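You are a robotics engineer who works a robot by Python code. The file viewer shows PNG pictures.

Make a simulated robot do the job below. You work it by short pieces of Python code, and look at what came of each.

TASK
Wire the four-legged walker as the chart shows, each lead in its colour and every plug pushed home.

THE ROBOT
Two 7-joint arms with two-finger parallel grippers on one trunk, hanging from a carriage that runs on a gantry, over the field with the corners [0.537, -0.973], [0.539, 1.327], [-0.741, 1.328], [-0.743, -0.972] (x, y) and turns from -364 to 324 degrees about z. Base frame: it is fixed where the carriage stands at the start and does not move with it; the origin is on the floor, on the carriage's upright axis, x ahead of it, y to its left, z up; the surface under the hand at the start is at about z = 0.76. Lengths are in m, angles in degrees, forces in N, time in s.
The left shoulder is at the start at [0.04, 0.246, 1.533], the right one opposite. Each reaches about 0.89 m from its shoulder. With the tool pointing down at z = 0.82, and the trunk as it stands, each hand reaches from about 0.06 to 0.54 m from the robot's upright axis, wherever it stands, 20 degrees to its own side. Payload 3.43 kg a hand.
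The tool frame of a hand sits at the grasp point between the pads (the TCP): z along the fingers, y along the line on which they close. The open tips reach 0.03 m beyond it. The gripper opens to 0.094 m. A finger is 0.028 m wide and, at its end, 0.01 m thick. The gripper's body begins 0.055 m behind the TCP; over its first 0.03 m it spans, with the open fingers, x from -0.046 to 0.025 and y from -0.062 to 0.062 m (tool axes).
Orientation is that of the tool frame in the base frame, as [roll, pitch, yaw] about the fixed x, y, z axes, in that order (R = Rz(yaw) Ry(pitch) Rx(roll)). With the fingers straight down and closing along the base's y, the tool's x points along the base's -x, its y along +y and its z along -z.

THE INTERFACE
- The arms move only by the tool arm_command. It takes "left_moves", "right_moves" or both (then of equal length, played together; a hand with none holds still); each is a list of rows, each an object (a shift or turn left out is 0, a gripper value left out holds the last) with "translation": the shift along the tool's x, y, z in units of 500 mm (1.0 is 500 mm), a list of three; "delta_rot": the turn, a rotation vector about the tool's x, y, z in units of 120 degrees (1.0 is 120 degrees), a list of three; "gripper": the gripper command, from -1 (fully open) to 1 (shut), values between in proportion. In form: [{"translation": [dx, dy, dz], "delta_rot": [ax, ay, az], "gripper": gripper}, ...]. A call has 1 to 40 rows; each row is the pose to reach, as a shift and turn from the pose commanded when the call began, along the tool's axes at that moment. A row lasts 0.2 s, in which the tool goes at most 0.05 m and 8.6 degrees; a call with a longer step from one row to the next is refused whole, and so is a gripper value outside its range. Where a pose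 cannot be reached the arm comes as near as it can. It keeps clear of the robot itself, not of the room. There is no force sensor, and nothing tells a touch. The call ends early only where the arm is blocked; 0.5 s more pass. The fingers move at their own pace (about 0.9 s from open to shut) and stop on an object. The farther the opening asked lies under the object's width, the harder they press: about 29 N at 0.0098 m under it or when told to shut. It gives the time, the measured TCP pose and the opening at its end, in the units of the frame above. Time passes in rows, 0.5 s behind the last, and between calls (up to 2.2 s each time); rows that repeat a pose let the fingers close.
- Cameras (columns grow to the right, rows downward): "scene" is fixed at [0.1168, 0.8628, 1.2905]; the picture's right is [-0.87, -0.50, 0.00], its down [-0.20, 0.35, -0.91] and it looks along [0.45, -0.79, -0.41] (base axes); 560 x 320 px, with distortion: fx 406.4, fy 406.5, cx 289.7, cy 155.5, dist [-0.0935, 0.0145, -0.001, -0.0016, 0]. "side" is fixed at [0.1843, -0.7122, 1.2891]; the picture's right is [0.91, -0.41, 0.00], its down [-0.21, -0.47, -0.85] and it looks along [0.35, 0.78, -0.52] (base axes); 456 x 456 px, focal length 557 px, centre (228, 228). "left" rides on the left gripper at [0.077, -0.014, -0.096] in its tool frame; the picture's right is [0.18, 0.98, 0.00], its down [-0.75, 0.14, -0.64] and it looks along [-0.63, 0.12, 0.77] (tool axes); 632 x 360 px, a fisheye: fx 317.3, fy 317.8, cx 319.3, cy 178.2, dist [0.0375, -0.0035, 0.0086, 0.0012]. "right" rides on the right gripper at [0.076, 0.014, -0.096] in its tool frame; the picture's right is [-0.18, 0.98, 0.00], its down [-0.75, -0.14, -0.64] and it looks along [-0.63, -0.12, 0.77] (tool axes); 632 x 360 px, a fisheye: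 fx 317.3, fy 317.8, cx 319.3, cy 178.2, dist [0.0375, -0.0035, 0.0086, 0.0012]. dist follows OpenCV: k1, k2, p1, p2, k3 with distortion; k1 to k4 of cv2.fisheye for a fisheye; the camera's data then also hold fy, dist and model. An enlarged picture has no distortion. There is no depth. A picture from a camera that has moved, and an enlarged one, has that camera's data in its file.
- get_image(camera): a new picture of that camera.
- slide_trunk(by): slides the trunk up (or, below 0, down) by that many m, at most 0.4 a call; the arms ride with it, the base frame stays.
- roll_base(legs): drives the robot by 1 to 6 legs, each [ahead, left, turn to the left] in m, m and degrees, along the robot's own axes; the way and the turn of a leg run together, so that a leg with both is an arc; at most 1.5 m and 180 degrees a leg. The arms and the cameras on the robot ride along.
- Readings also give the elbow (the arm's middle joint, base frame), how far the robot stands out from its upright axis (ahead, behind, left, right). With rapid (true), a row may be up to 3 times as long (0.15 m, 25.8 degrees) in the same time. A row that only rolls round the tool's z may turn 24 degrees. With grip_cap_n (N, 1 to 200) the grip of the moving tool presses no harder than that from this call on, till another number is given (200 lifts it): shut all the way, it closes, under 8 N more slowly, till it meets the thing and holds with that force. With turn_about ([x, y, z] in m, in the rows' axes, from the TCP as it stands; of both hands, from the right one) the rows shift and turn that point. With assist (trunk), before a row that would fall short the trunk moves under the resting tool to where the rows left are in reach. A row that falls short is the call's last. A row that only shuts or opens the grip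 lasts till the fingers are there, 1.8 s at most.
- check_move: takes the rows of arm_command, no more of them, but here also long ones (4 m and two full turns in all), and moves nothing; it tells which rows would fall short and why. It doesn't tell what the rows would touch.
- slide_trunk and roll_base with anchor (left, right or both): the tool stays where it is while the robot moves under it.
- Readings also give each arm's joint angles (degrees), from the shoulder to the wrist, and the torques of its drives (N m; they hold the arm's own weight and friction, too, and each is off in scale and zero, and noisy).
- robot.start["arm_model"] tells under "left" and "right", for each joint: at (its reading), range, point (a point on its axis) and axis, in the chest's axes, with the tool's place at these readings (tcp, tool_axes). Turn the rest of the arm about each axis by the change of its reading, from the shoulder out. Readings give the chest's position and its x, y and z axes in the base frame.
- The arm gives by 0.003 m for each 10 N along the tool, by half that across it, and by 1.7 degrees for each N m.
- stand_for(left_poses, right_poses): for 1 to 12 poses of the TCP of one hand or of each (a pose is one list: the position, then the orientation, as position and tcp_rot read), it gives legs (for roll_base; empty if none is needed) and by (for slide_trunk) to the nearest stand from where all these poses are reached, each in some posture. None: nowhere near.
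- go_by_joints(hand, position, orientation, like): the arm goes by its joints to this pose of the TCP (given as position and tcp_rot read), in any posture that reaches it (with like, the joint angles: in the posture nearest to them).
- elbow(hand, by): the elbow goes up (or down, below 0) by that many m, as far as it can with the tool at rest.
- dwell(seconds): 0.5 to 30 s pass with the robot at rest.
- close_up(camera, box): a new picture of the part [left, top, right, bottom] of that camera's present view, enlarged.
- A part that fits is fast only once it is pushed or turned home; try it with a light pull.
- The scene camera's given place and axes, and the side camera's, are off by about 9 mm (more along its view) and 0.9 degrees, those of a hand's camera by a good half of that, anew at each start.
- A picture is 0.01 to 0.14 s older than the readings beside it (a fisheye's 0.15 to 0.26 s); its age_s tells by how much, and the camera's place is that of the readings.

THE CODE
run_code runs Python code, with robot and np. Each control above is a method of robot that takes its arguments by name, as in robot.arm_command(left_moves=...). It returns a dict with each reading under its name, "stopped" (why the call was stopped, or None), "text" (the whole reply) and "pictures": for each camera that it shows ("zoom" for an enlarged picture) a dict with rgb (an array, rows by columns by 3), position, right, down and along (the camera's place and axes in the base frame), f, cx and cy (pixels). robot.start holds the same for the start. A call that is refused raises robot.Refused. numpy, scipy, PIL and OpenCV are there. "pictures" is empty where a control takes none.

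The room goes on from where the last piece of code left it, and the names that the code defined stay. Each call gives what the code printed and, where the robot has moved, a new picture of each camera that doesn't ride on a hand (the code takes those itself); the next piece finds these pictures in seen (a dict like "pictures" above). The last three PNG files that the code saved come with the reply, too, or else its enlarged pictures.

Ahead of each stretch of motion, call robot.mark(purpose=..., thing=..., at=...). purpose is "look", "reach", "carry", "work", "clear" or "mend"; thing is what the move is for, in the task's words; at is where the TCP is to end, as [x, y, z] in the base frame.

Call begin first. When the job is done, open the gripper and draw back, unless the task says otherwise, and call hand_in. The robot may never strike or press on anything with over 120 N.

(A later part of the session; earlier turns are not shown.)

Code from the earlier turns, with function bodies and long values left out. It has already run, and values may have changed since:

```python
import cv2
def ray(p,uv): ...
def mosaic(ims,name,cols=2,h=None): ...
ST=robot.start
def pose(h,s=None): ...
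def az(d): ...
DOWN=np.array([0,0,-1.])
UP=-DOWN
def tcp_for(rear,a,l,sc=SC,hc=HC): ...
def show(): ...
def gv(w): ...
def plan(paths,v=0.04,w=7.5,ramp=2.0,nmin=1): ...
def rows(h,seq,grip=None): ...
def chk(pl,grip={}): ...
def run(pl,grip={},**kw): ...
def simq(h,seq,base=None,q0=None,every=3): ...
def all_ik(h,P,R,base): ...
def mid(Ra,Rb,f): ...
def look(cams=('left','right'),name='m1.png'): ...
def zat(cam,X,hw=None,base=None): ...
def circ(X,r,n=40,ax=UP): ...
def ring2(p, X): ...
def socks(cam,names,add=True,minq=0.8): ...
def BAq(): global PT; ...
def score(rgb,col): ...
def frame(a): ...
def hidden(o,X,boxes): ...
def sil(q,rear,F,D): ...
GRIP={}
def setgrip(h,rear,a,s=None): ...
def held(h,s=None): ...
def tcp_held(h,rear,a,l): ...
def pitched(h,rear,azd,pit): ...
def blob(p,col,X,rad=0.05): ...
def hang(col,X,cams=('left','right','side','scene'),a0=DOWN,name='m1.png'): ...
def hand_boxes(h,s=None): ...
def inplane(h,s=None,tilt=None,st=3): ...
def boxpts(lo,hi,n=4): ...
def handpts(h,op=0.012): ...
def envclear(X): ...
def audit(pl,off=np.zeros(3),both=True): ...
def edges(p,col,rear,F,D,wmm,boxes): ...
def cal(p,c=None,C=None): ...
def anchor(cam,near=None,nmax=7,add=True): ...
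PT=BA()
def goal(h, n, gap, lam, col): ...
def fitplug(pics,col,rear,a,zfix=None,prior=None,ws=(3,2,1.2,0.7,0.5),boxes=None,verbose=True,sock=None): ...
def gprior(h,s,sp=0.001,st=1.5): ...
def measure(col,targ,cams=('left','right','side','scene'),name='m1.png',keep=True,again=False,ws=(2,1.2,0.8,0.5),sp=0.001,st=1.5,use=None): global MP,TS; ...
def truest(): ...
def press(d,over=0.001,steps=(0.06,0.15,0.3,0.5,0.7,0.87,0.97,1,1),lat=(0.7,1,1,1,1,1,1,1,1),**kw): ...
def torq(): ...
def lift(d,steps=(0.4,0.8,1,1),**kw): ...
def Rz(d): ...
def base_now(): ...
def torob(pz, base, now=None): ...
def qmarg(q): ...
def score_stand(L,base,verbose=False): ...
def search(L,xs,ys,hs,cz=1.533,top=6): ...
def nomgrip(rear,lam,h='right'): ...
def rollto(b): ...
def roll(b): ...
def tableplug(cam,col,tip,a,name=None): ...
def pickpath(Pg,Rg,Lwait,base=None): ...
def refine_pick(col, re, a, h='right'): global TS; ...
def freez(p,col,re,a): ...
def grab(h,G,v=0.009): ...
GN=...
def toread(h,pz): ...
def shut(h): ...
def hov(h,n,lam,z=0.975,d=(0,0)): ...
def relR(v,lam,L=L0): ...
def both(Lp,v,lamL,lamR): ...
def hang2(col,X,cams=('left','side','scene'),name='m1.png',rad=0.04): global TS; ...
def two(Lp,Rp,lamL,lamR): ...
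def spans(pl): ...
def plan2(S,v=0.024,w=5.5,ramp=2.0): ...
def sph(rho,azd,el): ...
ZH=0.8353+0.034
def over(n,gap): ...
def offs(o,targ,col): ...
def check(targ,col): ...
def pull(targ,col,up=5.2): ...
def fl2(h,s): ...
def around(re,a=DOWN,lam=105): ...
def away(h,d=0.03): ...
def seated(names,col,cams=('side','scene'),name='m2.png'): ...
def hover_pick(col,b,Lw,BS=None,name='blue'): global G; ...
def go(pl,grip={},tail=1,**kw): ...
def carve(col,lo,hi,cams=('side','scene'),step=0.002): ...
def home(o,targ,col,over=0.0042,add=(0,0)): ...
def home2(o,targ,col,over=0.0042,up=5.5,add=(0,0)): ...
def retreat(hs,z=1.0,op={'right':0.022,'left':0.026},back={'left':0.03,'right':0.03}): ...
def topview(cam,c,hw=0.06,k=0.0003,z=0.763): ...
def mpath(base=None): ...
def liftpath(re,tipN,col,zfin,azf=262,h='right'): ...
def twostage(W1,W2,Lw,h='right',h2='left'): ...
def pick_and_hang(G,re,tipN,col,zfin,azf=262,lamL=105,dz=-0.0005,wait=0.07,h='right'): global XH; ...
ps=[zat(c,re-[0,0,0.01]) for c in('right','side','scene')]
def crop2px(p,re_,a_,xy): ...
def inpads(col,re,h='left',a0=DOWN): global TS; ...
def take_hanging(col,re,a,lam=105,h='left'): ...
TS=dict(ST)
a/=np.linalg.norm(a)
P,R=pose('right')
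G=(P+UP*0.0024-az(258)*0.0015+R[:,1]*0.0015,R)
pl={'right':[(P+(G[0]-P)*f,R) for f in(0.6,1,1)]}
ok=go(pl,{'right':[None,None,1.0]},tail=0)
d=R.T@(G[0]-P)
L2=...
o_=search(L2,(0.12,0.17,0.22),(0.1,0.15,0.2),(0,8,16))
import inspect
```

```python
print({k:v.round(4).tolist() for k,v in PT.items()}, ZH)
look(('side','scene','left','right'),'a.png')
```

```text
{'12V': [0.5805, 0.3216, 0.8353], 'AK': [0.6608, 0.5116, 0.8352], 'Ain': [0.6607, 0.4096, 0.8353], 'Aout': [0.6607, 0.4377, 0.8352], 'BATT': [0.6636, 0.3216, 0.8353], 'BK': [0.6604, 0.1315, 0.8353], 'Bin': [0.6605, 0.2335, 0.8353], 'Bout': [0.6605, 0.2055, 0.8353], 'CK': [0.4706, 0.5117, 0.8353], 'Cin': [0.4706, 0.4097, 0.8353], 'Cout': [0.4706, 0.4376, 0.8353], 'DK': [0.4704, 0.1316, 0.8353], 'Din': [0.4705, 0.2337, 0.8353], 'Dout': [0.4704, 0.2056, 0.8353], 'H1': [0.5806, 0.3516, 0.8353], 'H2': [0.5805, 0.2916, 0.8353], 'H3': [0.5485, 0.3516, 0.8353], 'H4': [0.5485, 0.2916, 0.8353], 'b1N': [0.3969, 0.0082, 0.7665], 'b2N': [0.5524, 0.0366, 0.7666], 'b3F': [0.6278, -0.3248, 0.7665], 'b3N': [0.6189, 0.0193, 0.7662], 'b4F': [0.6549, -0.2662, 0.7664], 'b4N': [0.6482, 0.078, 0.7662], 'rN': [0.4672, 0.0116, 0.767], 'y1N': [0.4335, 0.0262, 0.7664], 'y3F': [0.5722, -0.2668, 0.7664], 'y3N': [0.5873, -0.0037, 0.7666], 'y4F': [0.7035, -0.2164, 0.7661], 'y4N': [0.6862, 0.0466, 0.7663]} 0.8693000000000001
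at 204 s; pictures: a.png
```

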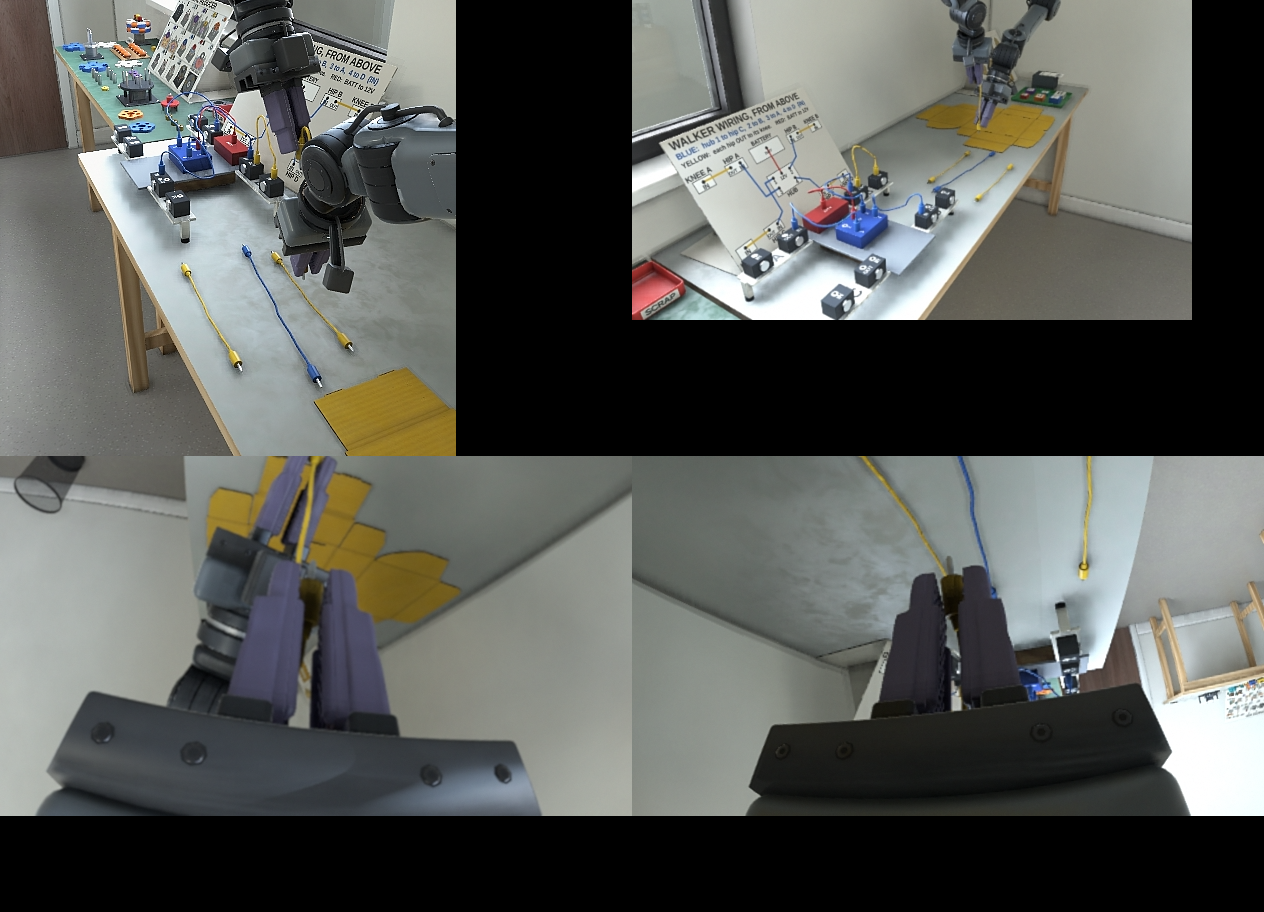

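```python
BS=[0.22,0.10,1.533,8.2]
F=two(over('Dout',0.075)+[0,-0.012,0],over('DK',0.07)+[0.004,-0.045,0],178,290)
Fp=tuple(torob(f,BS) for f in F)
Rf=Fp[1][0]+Fp[1][1]@GRIP['right'][0]; Lf=Fp[0][0]+Fp[0][1]@GRIP['left'][0]; R0=held('right')[0]
print(Lf,Rf)
Ri=lambda f:R0+(Rf-R0)*f
S=[two(Ri(0.25)+sph(0.143,85,58),Ri(0.25),100,260),
   two(Ri(0.55)+sph(0.14,88,32),Ri(0.55),115,266),
   two(Ri(0.82)+sph(0.128,90,10),Ri(0.82),146,278),Fp]
pl=plan2(S); spans(pl); audit(pl); chk(pl)
qL=simq('left',pl['left']); qR=simq('right',pl['right'])
E=[F,two(over('Dout',0.04),over('DK',0.04)+[0.005,-0.018,0],186,294),two(over('Dout',0.005),over('DK',0.005),190,296)]
simq('left',[e[0] for e in E],BS,qL,1); simq('right',[e[1] for e in E],BS,qR,1)
```

```text
[ 0.5517 -0.2813  0.9454] [ 0.5558 -0.3884  0.9404]
[[-0.004, -0.037, -0.142], [-0.007, -0.073, -0.123], [-0.005, -0.107, -0.09], [-0.004, -0.123, -0.066], [-0.002, -0.129, -0.045], [-0.001, -0.127, -0.028], [0.001, -0.125, -0.018], [0.002, -0.12, -0.011], [0.003, -0.112, -0.006], [0.004, -0.107, -0.005]]
env mm {'lf': 166, 'lb': 233, 'lw': 249, 'lc': 218, 'rf': 115, 'rb': 182, 'rw': 199, 'rc': 169} hands 52 span (107, 146)
19 rows: every row is in reach
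0 [ 41.  69. -90. 123. -35. -14.  33.] 21 0.0
3 [ 35.  66. -86. 120. -33. -17.  34.] 24 0.0
6 [ 24.  63. -83. 118. -20. -26.  39.] 26 0.0
9 [ 15.  57. -80. 116.  -7. -36.  42.] 28 0.0
12 [  7.  49. -79. 114.  10. -46.  40.] 30 0.0
15 [  2.  38. -81. 111.  33. -54.  32.] 33 0.0
18 [ -1.  29. -82. 106.  52. -57.  24.] 32 0.0
0 [ 14.  14. -82.  85.  -9. -45.  23.] 37 0.0
3 [ 14.  25. -78.  94. -17. -38.  26.] 48 0.0
6 [ 17.  32. -77.  99. -25. -35.  26.] 45 0.0
9 [ 20.  36. -78. 101. -30. -30.  25.] 43 0.0
12 [ 24.  39. -80. 101. -35. -25.  24.] 43 0.0
15 [ 28.  41. -82. 101. -38. -21.  23.] 43 0.0
18 [ 32.  41. -85. 101. -39. -18.  22.] 43 0.0
0 [ -2.  29. -81. 106.  51. -57.  23.] 33 0.0
1 [ -4.  25. -78.  98.  52. -54.  29.] 32 0.0
2 [ -5.  22. -76.  90.  49. -50.  36.] 35 0.0
0 [ 32.  41. -86. 101. -39. -18.  22.] 43 0.0
1 [ 33.  34. -88.  92. -39. -16.  18.] 45 0.0
2 [ 32.  28. -90.  82. -38. -13.  14.] 46 0.0
at 204 s; pictures: scene, side
```

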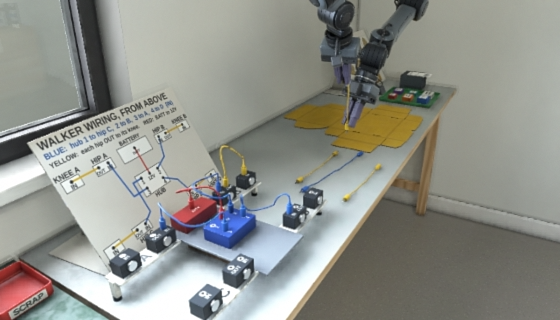

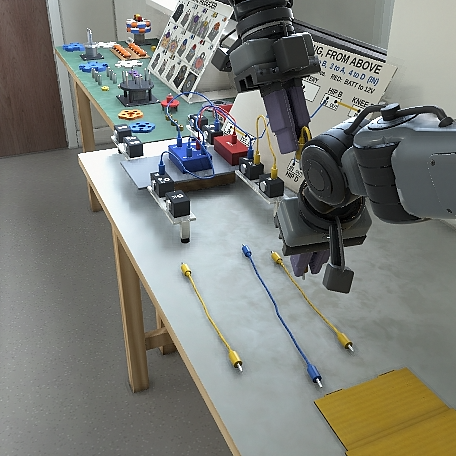

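```python
robot.mark(purpose='carry',thing='yellow lead to hip D OUT and knee D',at=two(over('Dout',0.005),over('DK',0.005),190,296)[0][0].tolist())
print(go(pl,tail=0)); show(); torq()
look(('side','scene','left','right'),'a.png')
```

```text
left miss mm [-1.  -0.7  2.1] deg [-0.25  0.31 -0.17] open 0.011
right miss mm [ 0.3 -0.9 -0.7] deg [0.13 0.14 0.04] open 0.0113
True
left [ 0.5295 -0.2813  0.9615] [-179.7, 29.7, 178.0] open 0.011 q [15.1, 31.6, -100.0, 107.0, 50.3, -63.6, 41.1]
right [ 0.5624 -0.4064  0.9539] [179.9, 31.5, -70.0] open 0.0113 q [25.8, 40.6, -77.2, 100.1, -43.5, -19.8, 18.3]
t 208.1 base [0.3021, -0.3753, 8.2] chest [0.3014, -0.375, 1.5342]
left [4.53, -0.76, 3.39, 7.32, 0.51, 0.34, -0.05]
right [10.65, 2.57, 6.02, 5.99, 0.31, 0.49, 0.1]
at 208 s; pictures: scene, side, a.png
```

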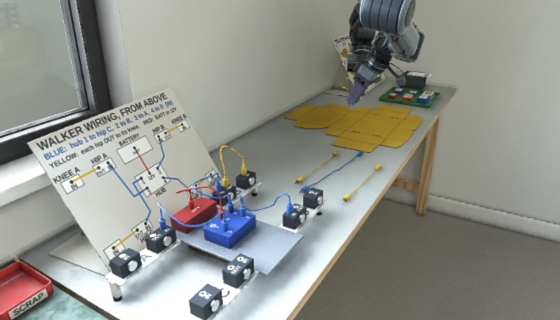

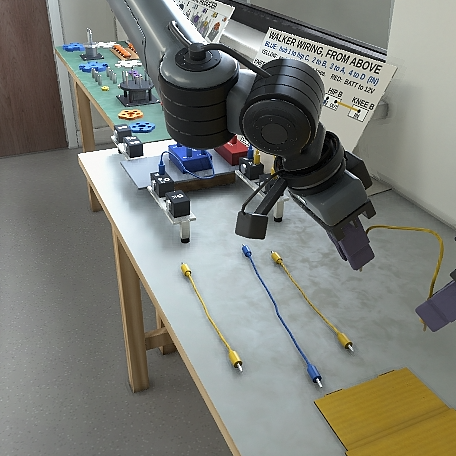

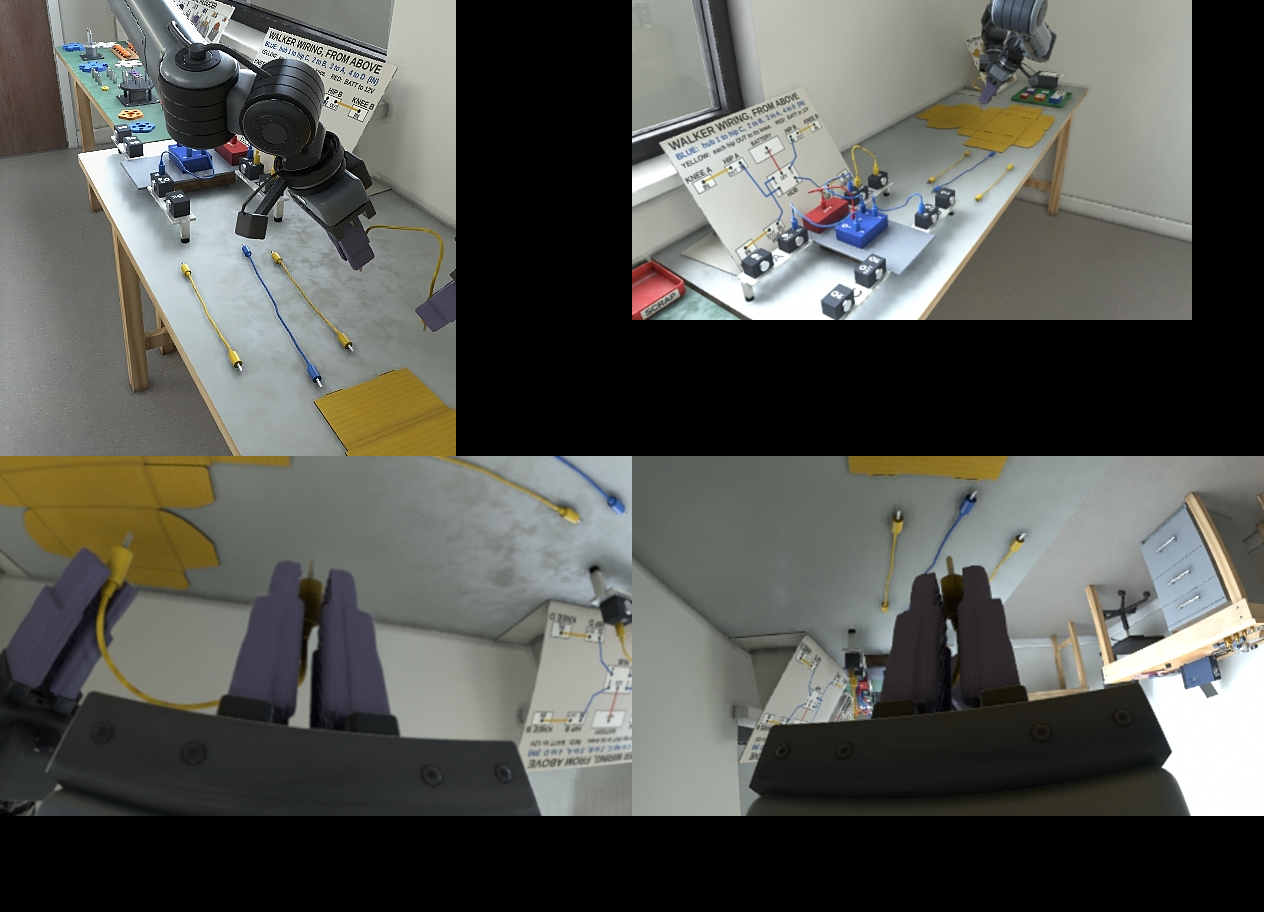

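```python
roll(BS)
print(held('left'),held('right'))
E=[two(over('Dout',0.04)+[0,-0.003,0],over('DK',0.04)+[0.003,-0.018,0],186,294),two(over('Dout',0.007),over('DK',0.007),190,296)]
pl=plan2(E,v=0.02); audit(pl); chk(pl)
look(('side','scene','left','right'),'a.png')
```

```text
rolled [0.219 0.102 1.535 8.123]
(array([0.4696, 0.1953, 0.9472]), array([-0.0037, -0.0044, -1.    ])) (array([0.475 , 0.0889, 0.9399]), array([-0.0024,  0.0022, -0.9999]))
env mm {'lf': 7, 'lb': 88, 'lw': 118, 'lc': 125, 'rf': 22, 'rb': 99, 'rw': 127, 'rc': 123} hands 21 span (74, 104)
6 rows: every row is in reach
at 211 s; pictures: scene, side, a.png
```

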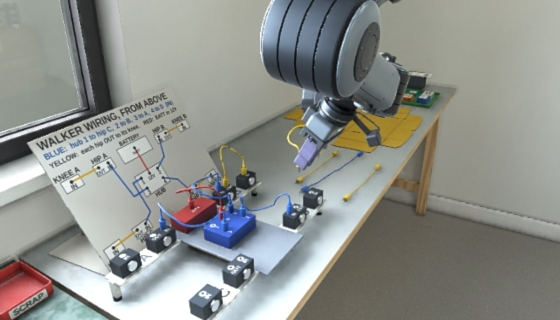

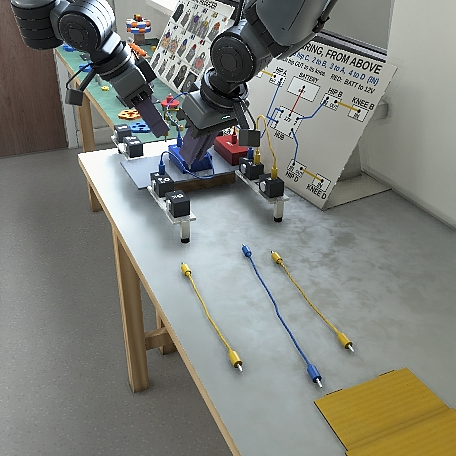

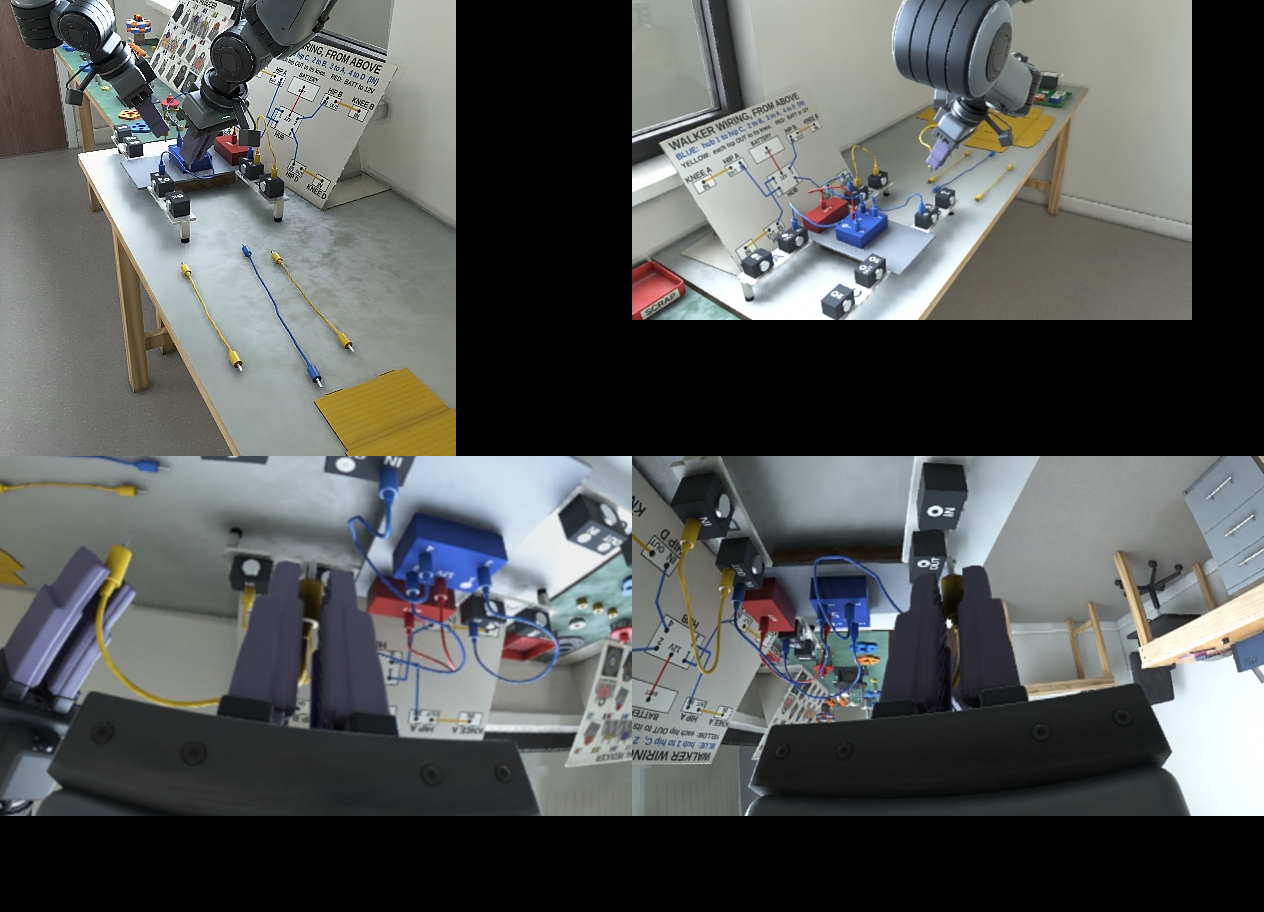

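```python
E=[two(over('Dout',0.04)+[0,-0.003,0],over('DK',0.04)+[0.003,-0.018,0],186,294),two(over('Dout',0.006),over('DK',0.006),190,296)]
pl=plan2(E,v=0.02)
print(go(pl)); T={'left':'Dout','right':'DK'}
o=measure('y',T,sp=0.0015,st=2,ws=(3,2,1.2,0.8,0.5))
```

```text
left miss mm [ 0.4 -0.3  0.2] deg [-0.17 -0.03 -0.1 ] open 0.011
right miss mm [ 0.1 -0.2 -0.6] deg [ 0.23 -0.08 -0.2 ] open 0.0113
True
left ['Dout', 'DK', 'H1', 'Cin', 'Cout', 'Aout', 'CK'] rot [ 0.02 -0.02 -0.01] shift [-2.05  2.37  0.31] res px 0.5
right ['DK'] rot [-0.06  0.03  0.01] shift [-0.54  0.62  1.47] res px 0.0
fit y rear [0.4702 0.2051 0.8763] a [-0.016   0.0036 -0.9999] n [29, 0, 7, 22] medres 1.09 sd [0.13 0.06 0.09] [0.8 0.4]
left grip [-11.94  -0.11  23.01] tilt 30.8 0.6
   Dout tip off mm [-0.7  -0.38  7.02] front gap 21.02 tilt [-0.9  0.2]
fit y rear [0.4691 0.1324 0.8732] a [ 0.0236 -0.0366 -0.999 ] n [57, 34, 0, 0] medres 1.06 sd [0.05 0.03 0.04] [0.4 0.3]
right grip [-9.08 -0.1  24.37] tilt 34.1 -0.3
   DK tip off mm [-0.5  -0.4   3.95] front gap 17.93 tilt [ 1.4 -2.1]
at 214 s; pictures: scene, side, m1.png
```

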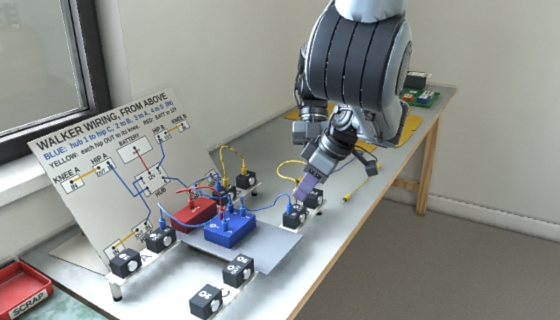

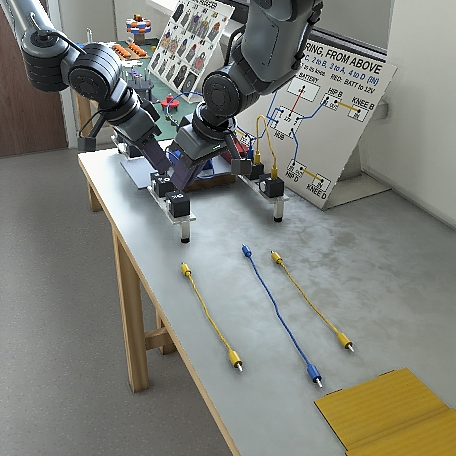

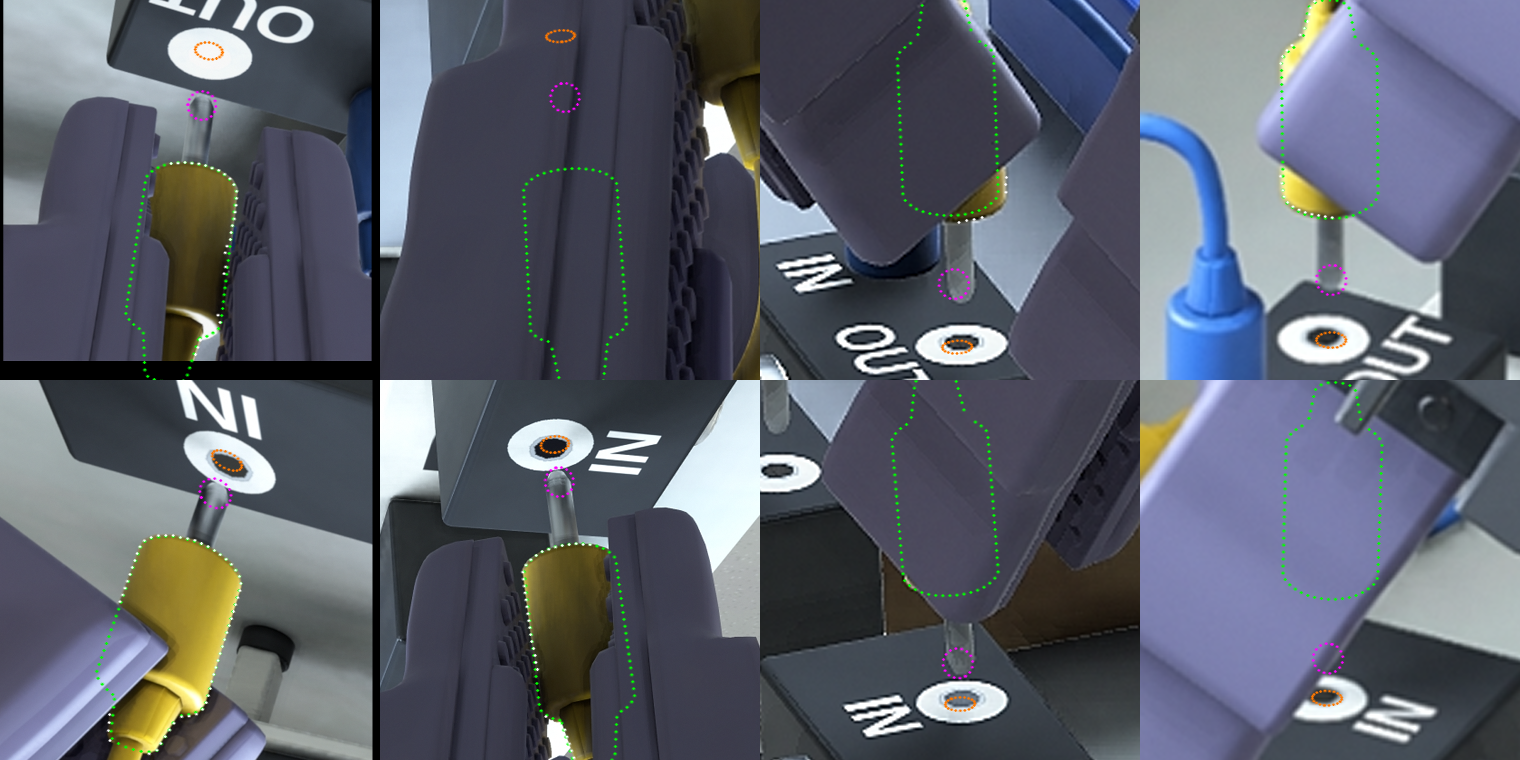

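```python
o2=home2(o,T,'y')
```

```text
{'left': array([-0.63, -0.39, 21.02]), 'right': array([-0.6 , -0.25, 17.93])}
left miss mm [0.2 0.4 4.5] deg [ 0.15 -0.38  0.05] open 0.011
right miss mm [0.7 1.7 2.6] deg [0.28 0.33 0.31] open 0.0112
left [3.54, -1.08, 0.85, 4.17, -0.59, 0.33, -0.12]
right [9.78, -0.27, 4.39, 3.51, 0.66, -0.07, 0.07]
left ['H1', 'Cin', 'Cout', 'CK'] rot [0.04 0.01 0.04] shift [-1.88 -0.21 -0.7 ] res px 0.3
right ['H1'] rot [-0.05  0.06 -0.04] shift [-0.44  0.16  0.43] res px 0.0
fit y rear [0.4708 0.2054 0.8551] a [ 0.0022  0.0093 -1.    ] n [32, 0, 11, 23] medres 0.44 sd [0.1  0.06 0.07] [0.7 0.3]
   Dout tip off mm [  0.5    0.06 -14.25] front gap -0.25 tilt [0.1 0.5]
fit y rear [0.4702 0.1327 0.8553] a [ 0.0286 -0.0556 -0.998 ] n [52, 29, 0, 0] medres 0.74 sd [0.04 0.03 0.06] [0.3 0.3]
   DK tip off mm [  0.76  -0.71 -13.9 ] front gap 0.07 tilt [ 1.6 -3.2]
left in hand [-11.82  -0.03  23.03] gap by hand -0.17
right in hand [-10.16  -0.06  24.22] gap by hand -0.65
left miss mm [ 0.4  0.1 -5.2] deg [-0.02  0.61 -0.05] open 0.011
right miss mm [-0.5  0.  -5.3] deg [-0.52 -0.54 -0.16] open 0.0112
left [4.68, -2.6, 3.82, 7.29, 0.84, 0.84, 0.03]
right [10.27, -1.0, 4.99, 7.57, -0.52, 1.14, 0.1]
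left ['H1', 'Cin', 'Cout'] rot [ 0.03  0.08 -0.04] shift [-1.01 -0.   -0.24] res px 0.1
right no rings
fit y rear [0.471  0.2054 0.8549] a [-0.0096  0.0087 -0.9999] n [31, 0, 11, 22] medres 0.58 sd [0.1  0.06 0.07] [0.7 0.3]
   Dout tip off mm [  0.32   0.11 -14.36] front gap -0.36 tilt [-0.6  0.5]
fit y rear [0.4705 0.1326 0.8548] a [ 0.0326 -0.0559 -0.9979] n [47, 25, 0, 0] medres 0.89 sd [0.05 0.04 0.06] [0.3 0.3]
   DK tip off mm [  1.18  -0.85 -14.42] front gap -0.45 tilt [ 1.9 -3.2]
left in hand [-11.86  -0.02  23.  ] gap by hand -0.33
right in hand [-9.43  0.1  22.94] gap by hand -1.87
at 217 s; pictures: scene, side, m1.png
```

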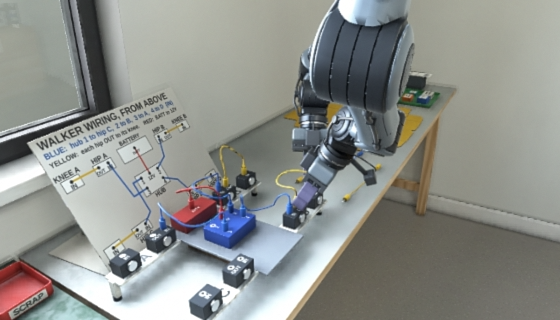

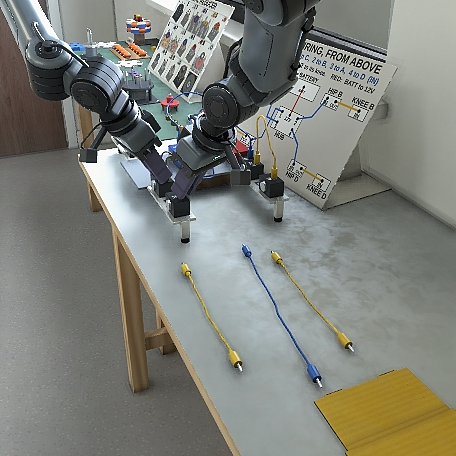

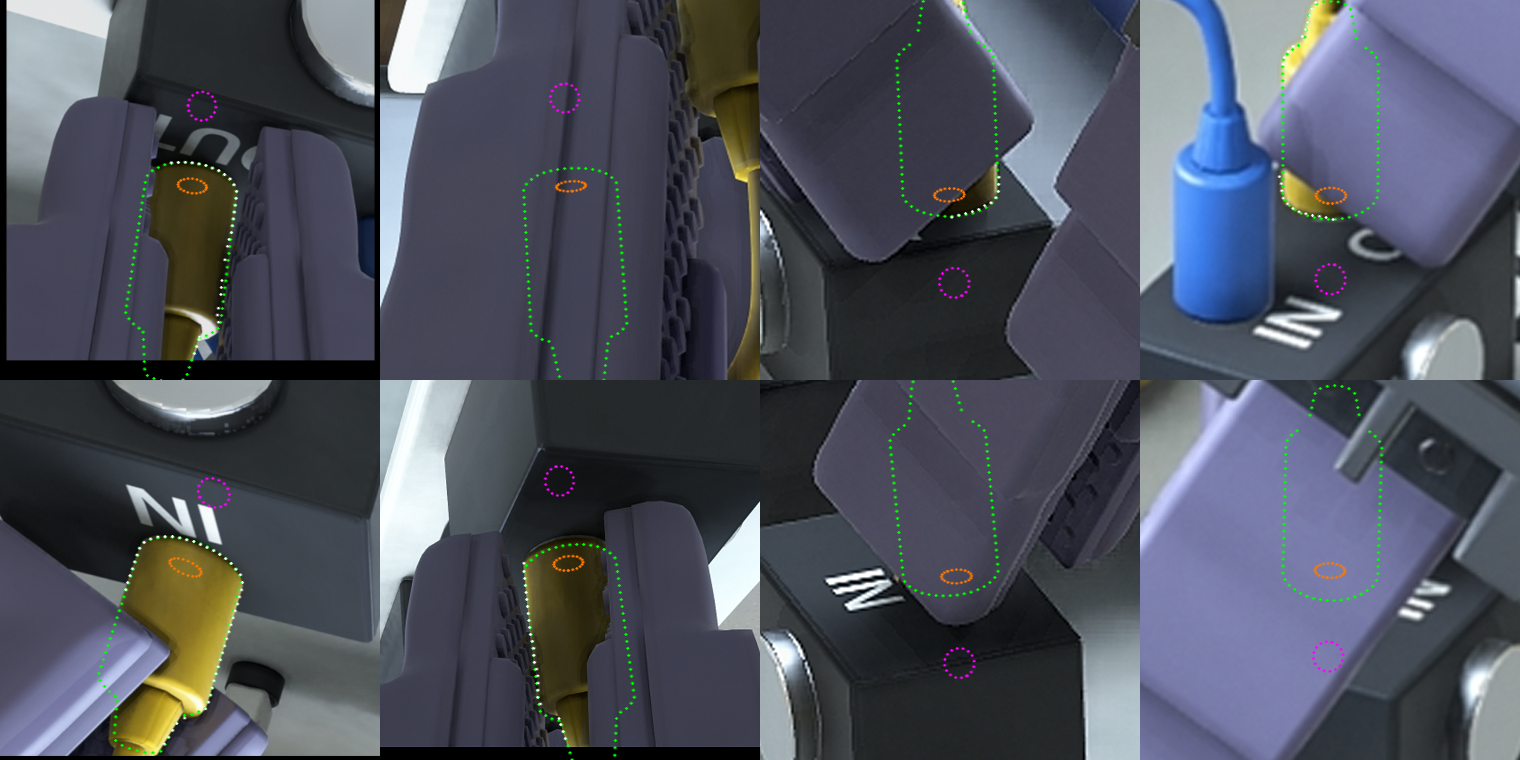

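```python
look(('side','scene'),None)
b=tableplug('side','b',(0.498,-0.303),az(264)); bn=tableplug('side','b',(0.553,0.037),az(80))
mosaic(b[2]+bn[2],'m1.png',cols=2)
print(b[0],b[1],np.degrees(np.arctan2(b[1][1],b[1][0]))%360)
```

```text
fit b rear [ 0.5028 -0.2714  0.7663] a [-0.1518 -0.9884 -0.    ] n [66] medres 0.95 sd [0.05 0.09 0.02] [0.4 0.1]
fit b rear [0.5467 0.0064 0.7663] a [0.1772 0.9842 0.    ] n [49] medres 0.34 sd [0.08 0.15 0.02] [0.5 0.1]
[ 0.5028 -0.2714  0.7663] [-0.1518 -0.9884 -0.    ] 261.2666555866673
at 217 s; pictures: m1.png
```

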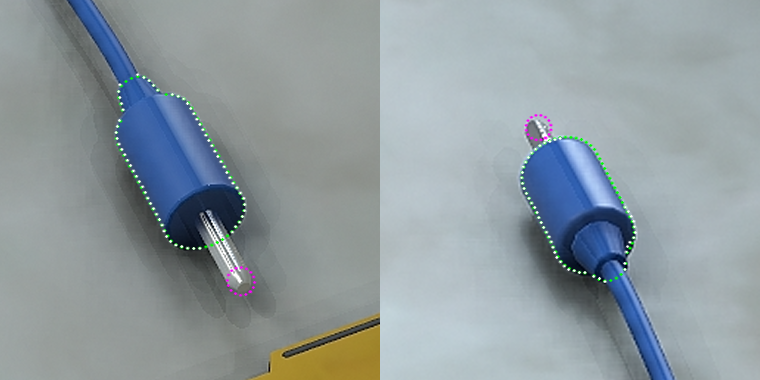

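```python
b2=(b[0],b[1]); tipN=bn[0]+bn[1]*0.034
Pg,Rg=tcp_for(*b2,UP,0.005,-0.0055)
def liftposes(b2,tipN,col,zfin,azf=262,h='right'):
    g0=GRIP[h]; GRIP[h]=GN['right']; re,a=b2
    Lc={'b':0.28,'y':0.2}[col]; k=Lc/0.28
    az0=np.degrees(np.arctan2(a[1],a[0]))%360
    u=(tipN-re)*[1,1,0]; u/=np.linalg.norm(u); end=tipN-u*0.008+az(azf)*0.034; z0=0.7665
    at=lambda f,z: np.r_[(re+(end-re)*f)[:2],z0+z]
    W=[(at(0.035,0.03),az0,4),(at(0.30,0.118*k+0.0),az0+(azf-az0)*0.3,45),(at(0.75,0.19*k-0.005),az0+(azf-az0)*0.8,82),(at(0.99,Lc-0.062),azf,90),(np.r_[end[:2],zfin],azf,90)]
    out=[pitched(h,*w) for w in W]; GRIP[h]=g0
    return out,np.r_[(end-az(azf)*0.034)[:2],zfin-{'b':0.227,'y':0.146}[col]]
W,XHp=liftposes(b2,tipN,'b',1.125)
print(XHp,[w[0].round(3) for w in W], W[-1][1].round(2))
L=[('right',(Pg,Rg))]+[('right',w) for w in W]+[('left',nomgrip(XHp,105,'left')),('left',nomgrip(XHp+[0,0,0.015]+az(105)*0.07,105,'left'))]
print(score_stand(L,base_now(),True))
_=search(L,[0.22,0.26,0.30],[0.1,0.14,0.18],[8,0,-8,-16])
```

```text
[0.5515 0.032  0.898 ] [array([ 0.506, -0.25 ,  0.819]), array([ 0.515, -0.196,  0.909]), array([ 0.533, -0.088,  0.968]), array([ 0.543, -0.025,  0.999]), array([ 0.544, -0.023,  1.139])] [[-0.12 -0.99  0.07]
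 [-0.86  0.14  0.5 ]
 [-0.5  -0.   -0.87]]
   right [ 15.  13. -64.  28. -11. -81. -10.] 18
   right [ 10.  23. -58.  51. -24. -90.  -1.] 22
   right [-11.  35. -21.  95. -62. -71.  14.] 22
   right [ -5.  54. -37. 108. -47. -28.  24.] 36
   right [ -2.  50. -38. 111. -47. -26.  27.] 33
   right [ 14.  62. -41. 133. -61. -23.  57.] 11
   left [ 19.  11. -67.  75. -34. -35.  17.] 24
   left [ 17.  22. -64.  87. -38. -34.  20.] 35
11.123263391548761
[(12, 0.22, 0.18, 8), (11, 0.26, 0.18, 0), (11, 0.26, 0.14, 0), (11, 0.26, 0.1, 0), (11, 0.22, 0.14, 8), (11, 0.22, 0.1, 8)]
at 217 s; pictures: none, as the robot has not moved
```

```python
PL_,RL_=pose('left'); PR_,RR_=pose('right')
ll=az(190); lr=az(296)
WL=[(PL_+ll*0.022+UP*0.035,RL_),(PL_+ll*0.034+UP*0.085,Rz(-8)@RL_),(PL_+ll*0.02+UP*0.135+[0,0.01,0],Rz(-35)@RL_)]
WR=[(PR_+lr*0.024+UP*0.035,RR_),(PR_+lr*0.05+UP*0.065+[0,-0.01,0],RR_),(np.array([0.505,0.0,0.955]),Rz(-12)@RR_)]
pl=plan({'left':WL,'right':WR},v=0.032,ramp=2.5)
for h in pl: pl[h]=[pose(h)]+pl[h]
n=len(pl['left']); g={'left':[gv(0.0165)]*5+[gv(0.026)]*(n-5),'right':[gv(0.019)]*4+[gv(0.022)]*(n-4)}
audit(pl,both=False); r=chk(pl,g)
print([ (p[0]-PL_).round(3).tolist() for p in pl['left']])
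if 'every row' in r['text']:
    robot.mark(purpose='clear',thing='yellow lead at leg D',at=WR[-1][0].tolist())
    print(go(pl,g,tail=0)); show()
    look(('side','scene'),None); seated(['Dout','DK','Din'],'yyb')
```

```text
env mm {'lf': 0, 'lb': 61, 'lw': 94, 'lc': 109, 'rf': 0, 'rb': 68, 'rw': 96, 'rc': 108} hands 20 span 
10 rows: every row is in reach
[[0.0, 0.0, 0.0], [-0.004, -0.001, 0.005], [-0.015, -0.003, 0.021], [-0.026, -0.005, 0.05], [-0.033, -0.006, 0.081], [-0.033, -0.005, 0.101], [-0.032, -0.003, 0.12], [-0.027, 0.001, 0.132], [-0.022, 0.005, 0.135], [-0.02, 0.007, 0.135]]
left miss mm [-0.7 -2.1  0.4] deg [ 0.23 -0.33  0.2 ] open 0.0261
right miss mm [ 0.6 -3.6  3.3] deg [-0.18  0.31  0.11] open 0.0221
True
left [0.4306 0.2069 1.0045] [179.6, 30.0, 154.9] open 0.0261 q [21.1, 44.1, -102.2, 120.5, 29.9, -58.1, 39.4]
right [ 0.5056 -0.0036  0.9583] [179.9, 31.1, -76.0] open 0.0221 q [22.9, 51.1, -73.2, 102.8, -40.8, -14.5, 17.8]
t 219.9 base [0.224, 0.1047, 8.1] chest [0.2195, 0.1022, 1.5339]
at 220 s; pictures: scene, side, m2.png
```

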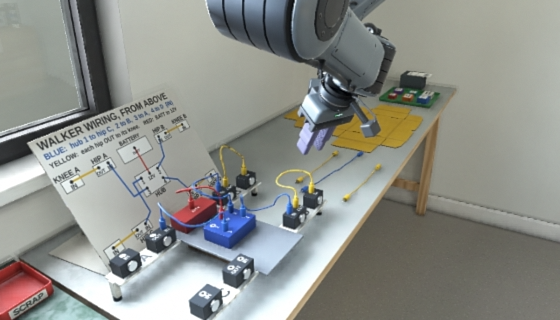

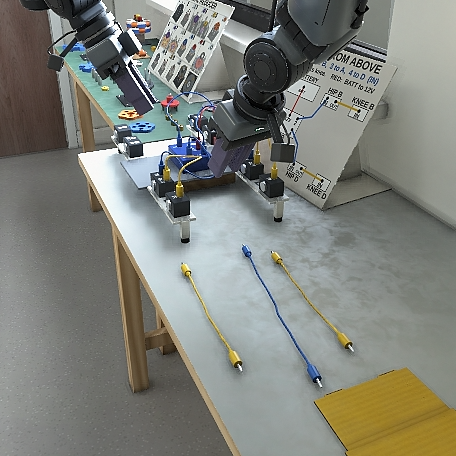

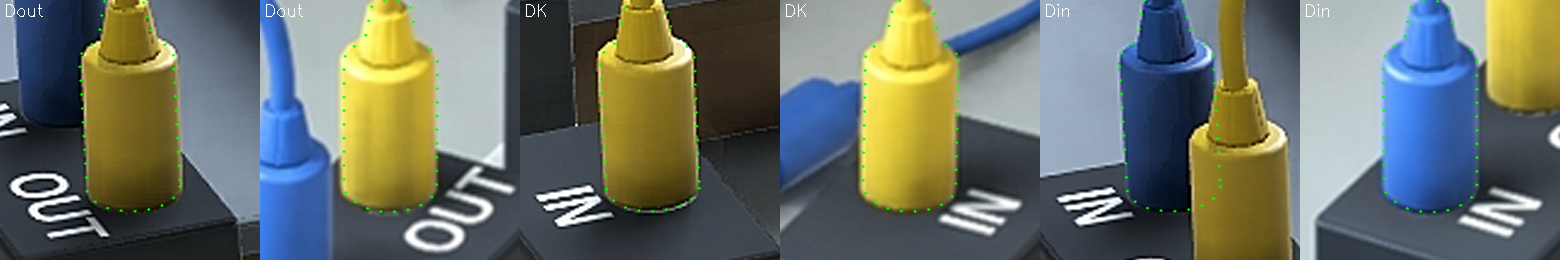

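```python
Lw=nomgrip(np.array([0.50,0.175,1.0]),120,'left')
pl=plan(pickpath(Pg,Rg,Lw),ramp=3); audit(pl,both=False); r=chk(pl)
simq('right',pl['right'])
print([p[0].round(3).tolist() for p in pl['right'][::2]])
```

```text
env mm {'lf': 111, 'lb': 182, 'lw': 202, 'lc': 183, 'rf': 19, 'rb': 34, 'rw': 50, 'rc': 138} hands 164 span 
17 rows: every row is in reach
0 [ 24.  52. -75. 103. -41. -15.  19.] 41 0.0
3 [ 30.  54. -82. 105. -47. -27.  29.] 37 0.0
6 [ 38.  49. -92. 100. -61. -41.  48.] 23 0.0
9 [  51.   34. -115.   88.  -74.  -38.   76.] 10 0.0
12 [  48.   18. -128.   62.  -82.  -28.   86.] 2 0.0
15 [ 22.  13. -73.  25. -53. -76.  29.] 23 0.0
16 [ 18.  16. -66.  31. -40. -82.  16.] 29 0.0
[[0.506, -0.008, 0.958], [0.505, -0.046, 0.952], [0.505, -0.098, 0.94], [0.505, -0.137, 0.928], [0.505, -0.171, 0.917], [0.505, -0.205, 0.905], [0.505, -0.239, 0.886], [0.505, -0.258, 0.833], [0.505, -0.258, 0.807]]
at 220 s; pictures: scene, side
```

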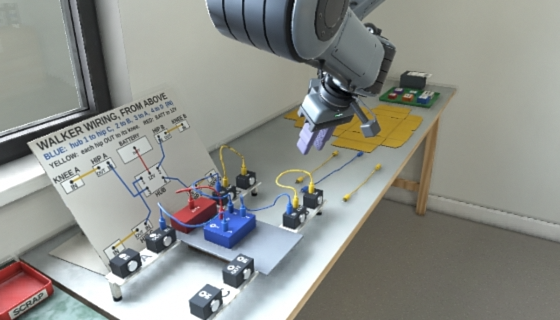

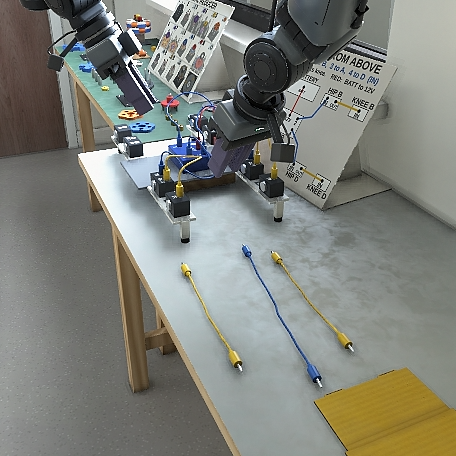

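```python
bb=hover_pick('b',b2,Lw,None,'blue'); show()
```

```text
env mm {'lf': 111, 'lb': 182, 'lw': 202, 'lc': 183, 'rf': 19, 'rb': 34, 'rw': 50, 'rc': 138} hands 164 span 
right miss mm [-0.2  2.1 -0.4] deg [ 0.17 -0.18  0.19] open 0.0221
left miss mm [-0.1  1.   0.1] deg [ 0.04  0.12 -0.25] open 0.0261
fit b rear [ 0.5035 -0.2712  0.7658] a [-0.1591 -0.9873  0.0001] n [77] medres 0.55 sd [0.02 0.05 0.02] [0.2 0.1]
dz -0.53 move [  1.1  -1.5 -19.1]
size says z higher by 0.01
vs side camera [ 0.6  0.2 -0.5]
left [0.4916 0.1904 1.0139] [-179.9, 29.9, 119.8] open 0.0261 q [34.5, 44.4, -89.4, 115.2, -26.3, -38.1, 52.3]
right [ 0.5047 -0.2557  0.8071] [-179.7, -59.8, -98.8] open 0.0221 q [25.5, 3.1, -84.6, 6.8, -51.3, -62.5, 29.8]
t 224.6 base [0.224, 0.1047, 8.1] chest [0.2195, 0.1022, 1.5337]
at 225 s; pictures: scene, side, m1.png
```

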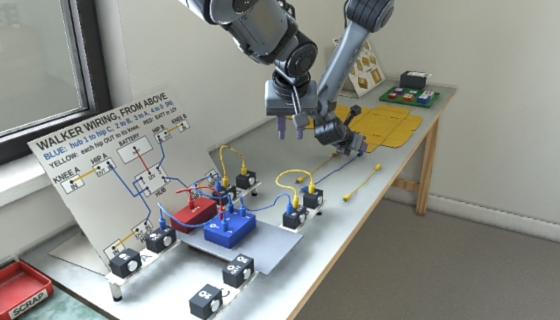

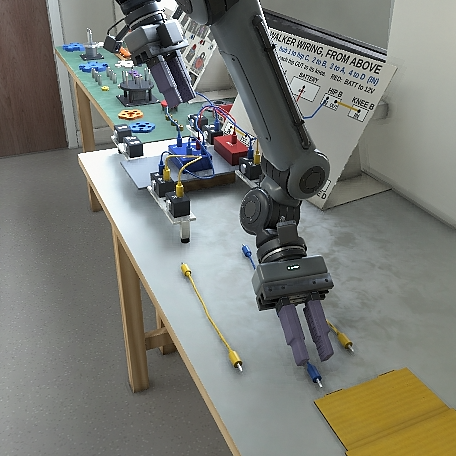

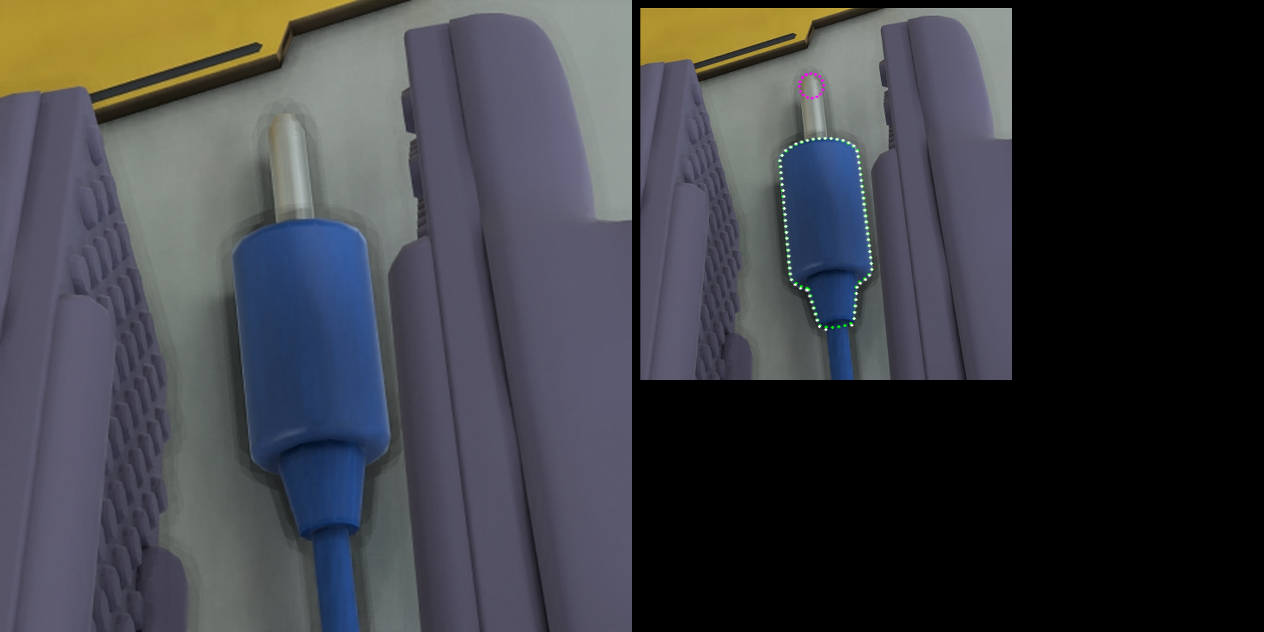

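```python
pl=plan({'right':[(G[0]+[0,0,-0.0005],G[1])]},v=0.009,ramp=1.5); r=chk(pl)
def cu(cam,X,hw):
    return zat(cam,X,hw)
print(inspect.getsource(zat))
look(('side','scene'),None)
ps=[zat(c,np.array([0.585,0.36,0.885]),0.13) for c in('side','scene')]
mosaic(ps,'m1.png')
```

```text
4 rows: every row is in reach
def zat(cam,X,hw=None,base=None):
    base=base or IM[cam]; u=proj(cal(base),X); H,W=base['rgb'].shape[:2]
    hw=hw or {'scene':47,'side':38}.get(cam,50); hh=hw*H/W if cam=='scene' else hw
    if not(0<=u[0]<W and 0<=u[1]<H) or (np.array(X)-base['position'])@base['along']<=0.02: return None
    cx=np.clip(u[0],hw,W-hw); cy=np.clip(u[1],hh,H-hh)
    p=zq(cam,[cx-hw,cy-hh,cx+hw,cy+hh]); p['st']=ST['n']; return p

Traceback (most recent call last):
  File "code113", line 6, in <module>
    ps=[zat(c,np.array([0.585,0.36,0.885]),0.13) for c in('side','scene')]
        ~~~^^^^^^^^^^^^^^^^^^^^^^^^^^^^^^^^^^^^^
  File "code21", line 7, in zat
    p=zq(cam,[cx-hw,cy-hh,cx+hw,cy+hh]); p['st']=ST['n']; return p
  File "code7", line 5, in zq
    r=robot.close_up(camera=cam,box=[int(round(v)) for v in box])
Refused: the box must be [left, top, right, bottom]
at 225 s; pictures: scene, side
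```

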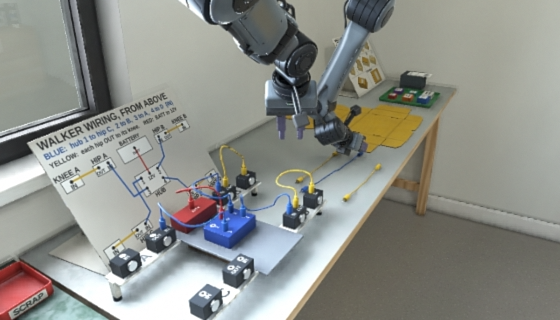

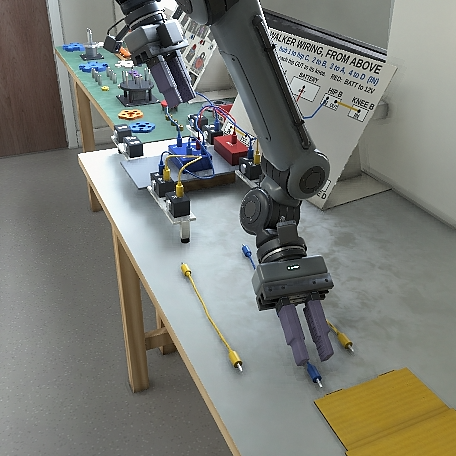

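```python
ps=[zat('side',np.array([0.585,0.36,0.885]),50),zat('scene',np.array([0.595,0.36,0.87]),70)]
print([p['rgb'].shape for p in ps])
from PIL import Image
for p,nm in zip(ps,('a.png','b.png')):
    im=np.asarray(p['rgb']).astype(np.uint8); im=cv2.resize(im,None,fx=2,fy=2,interpolation=cv2.INTER_CUBIC); Image.fromarray(im).save(nm)
HP=ps
```

```text
[(456, 456, 3), (318, 560, 3)]
at 225 s; pictures: a.png, b.png
```

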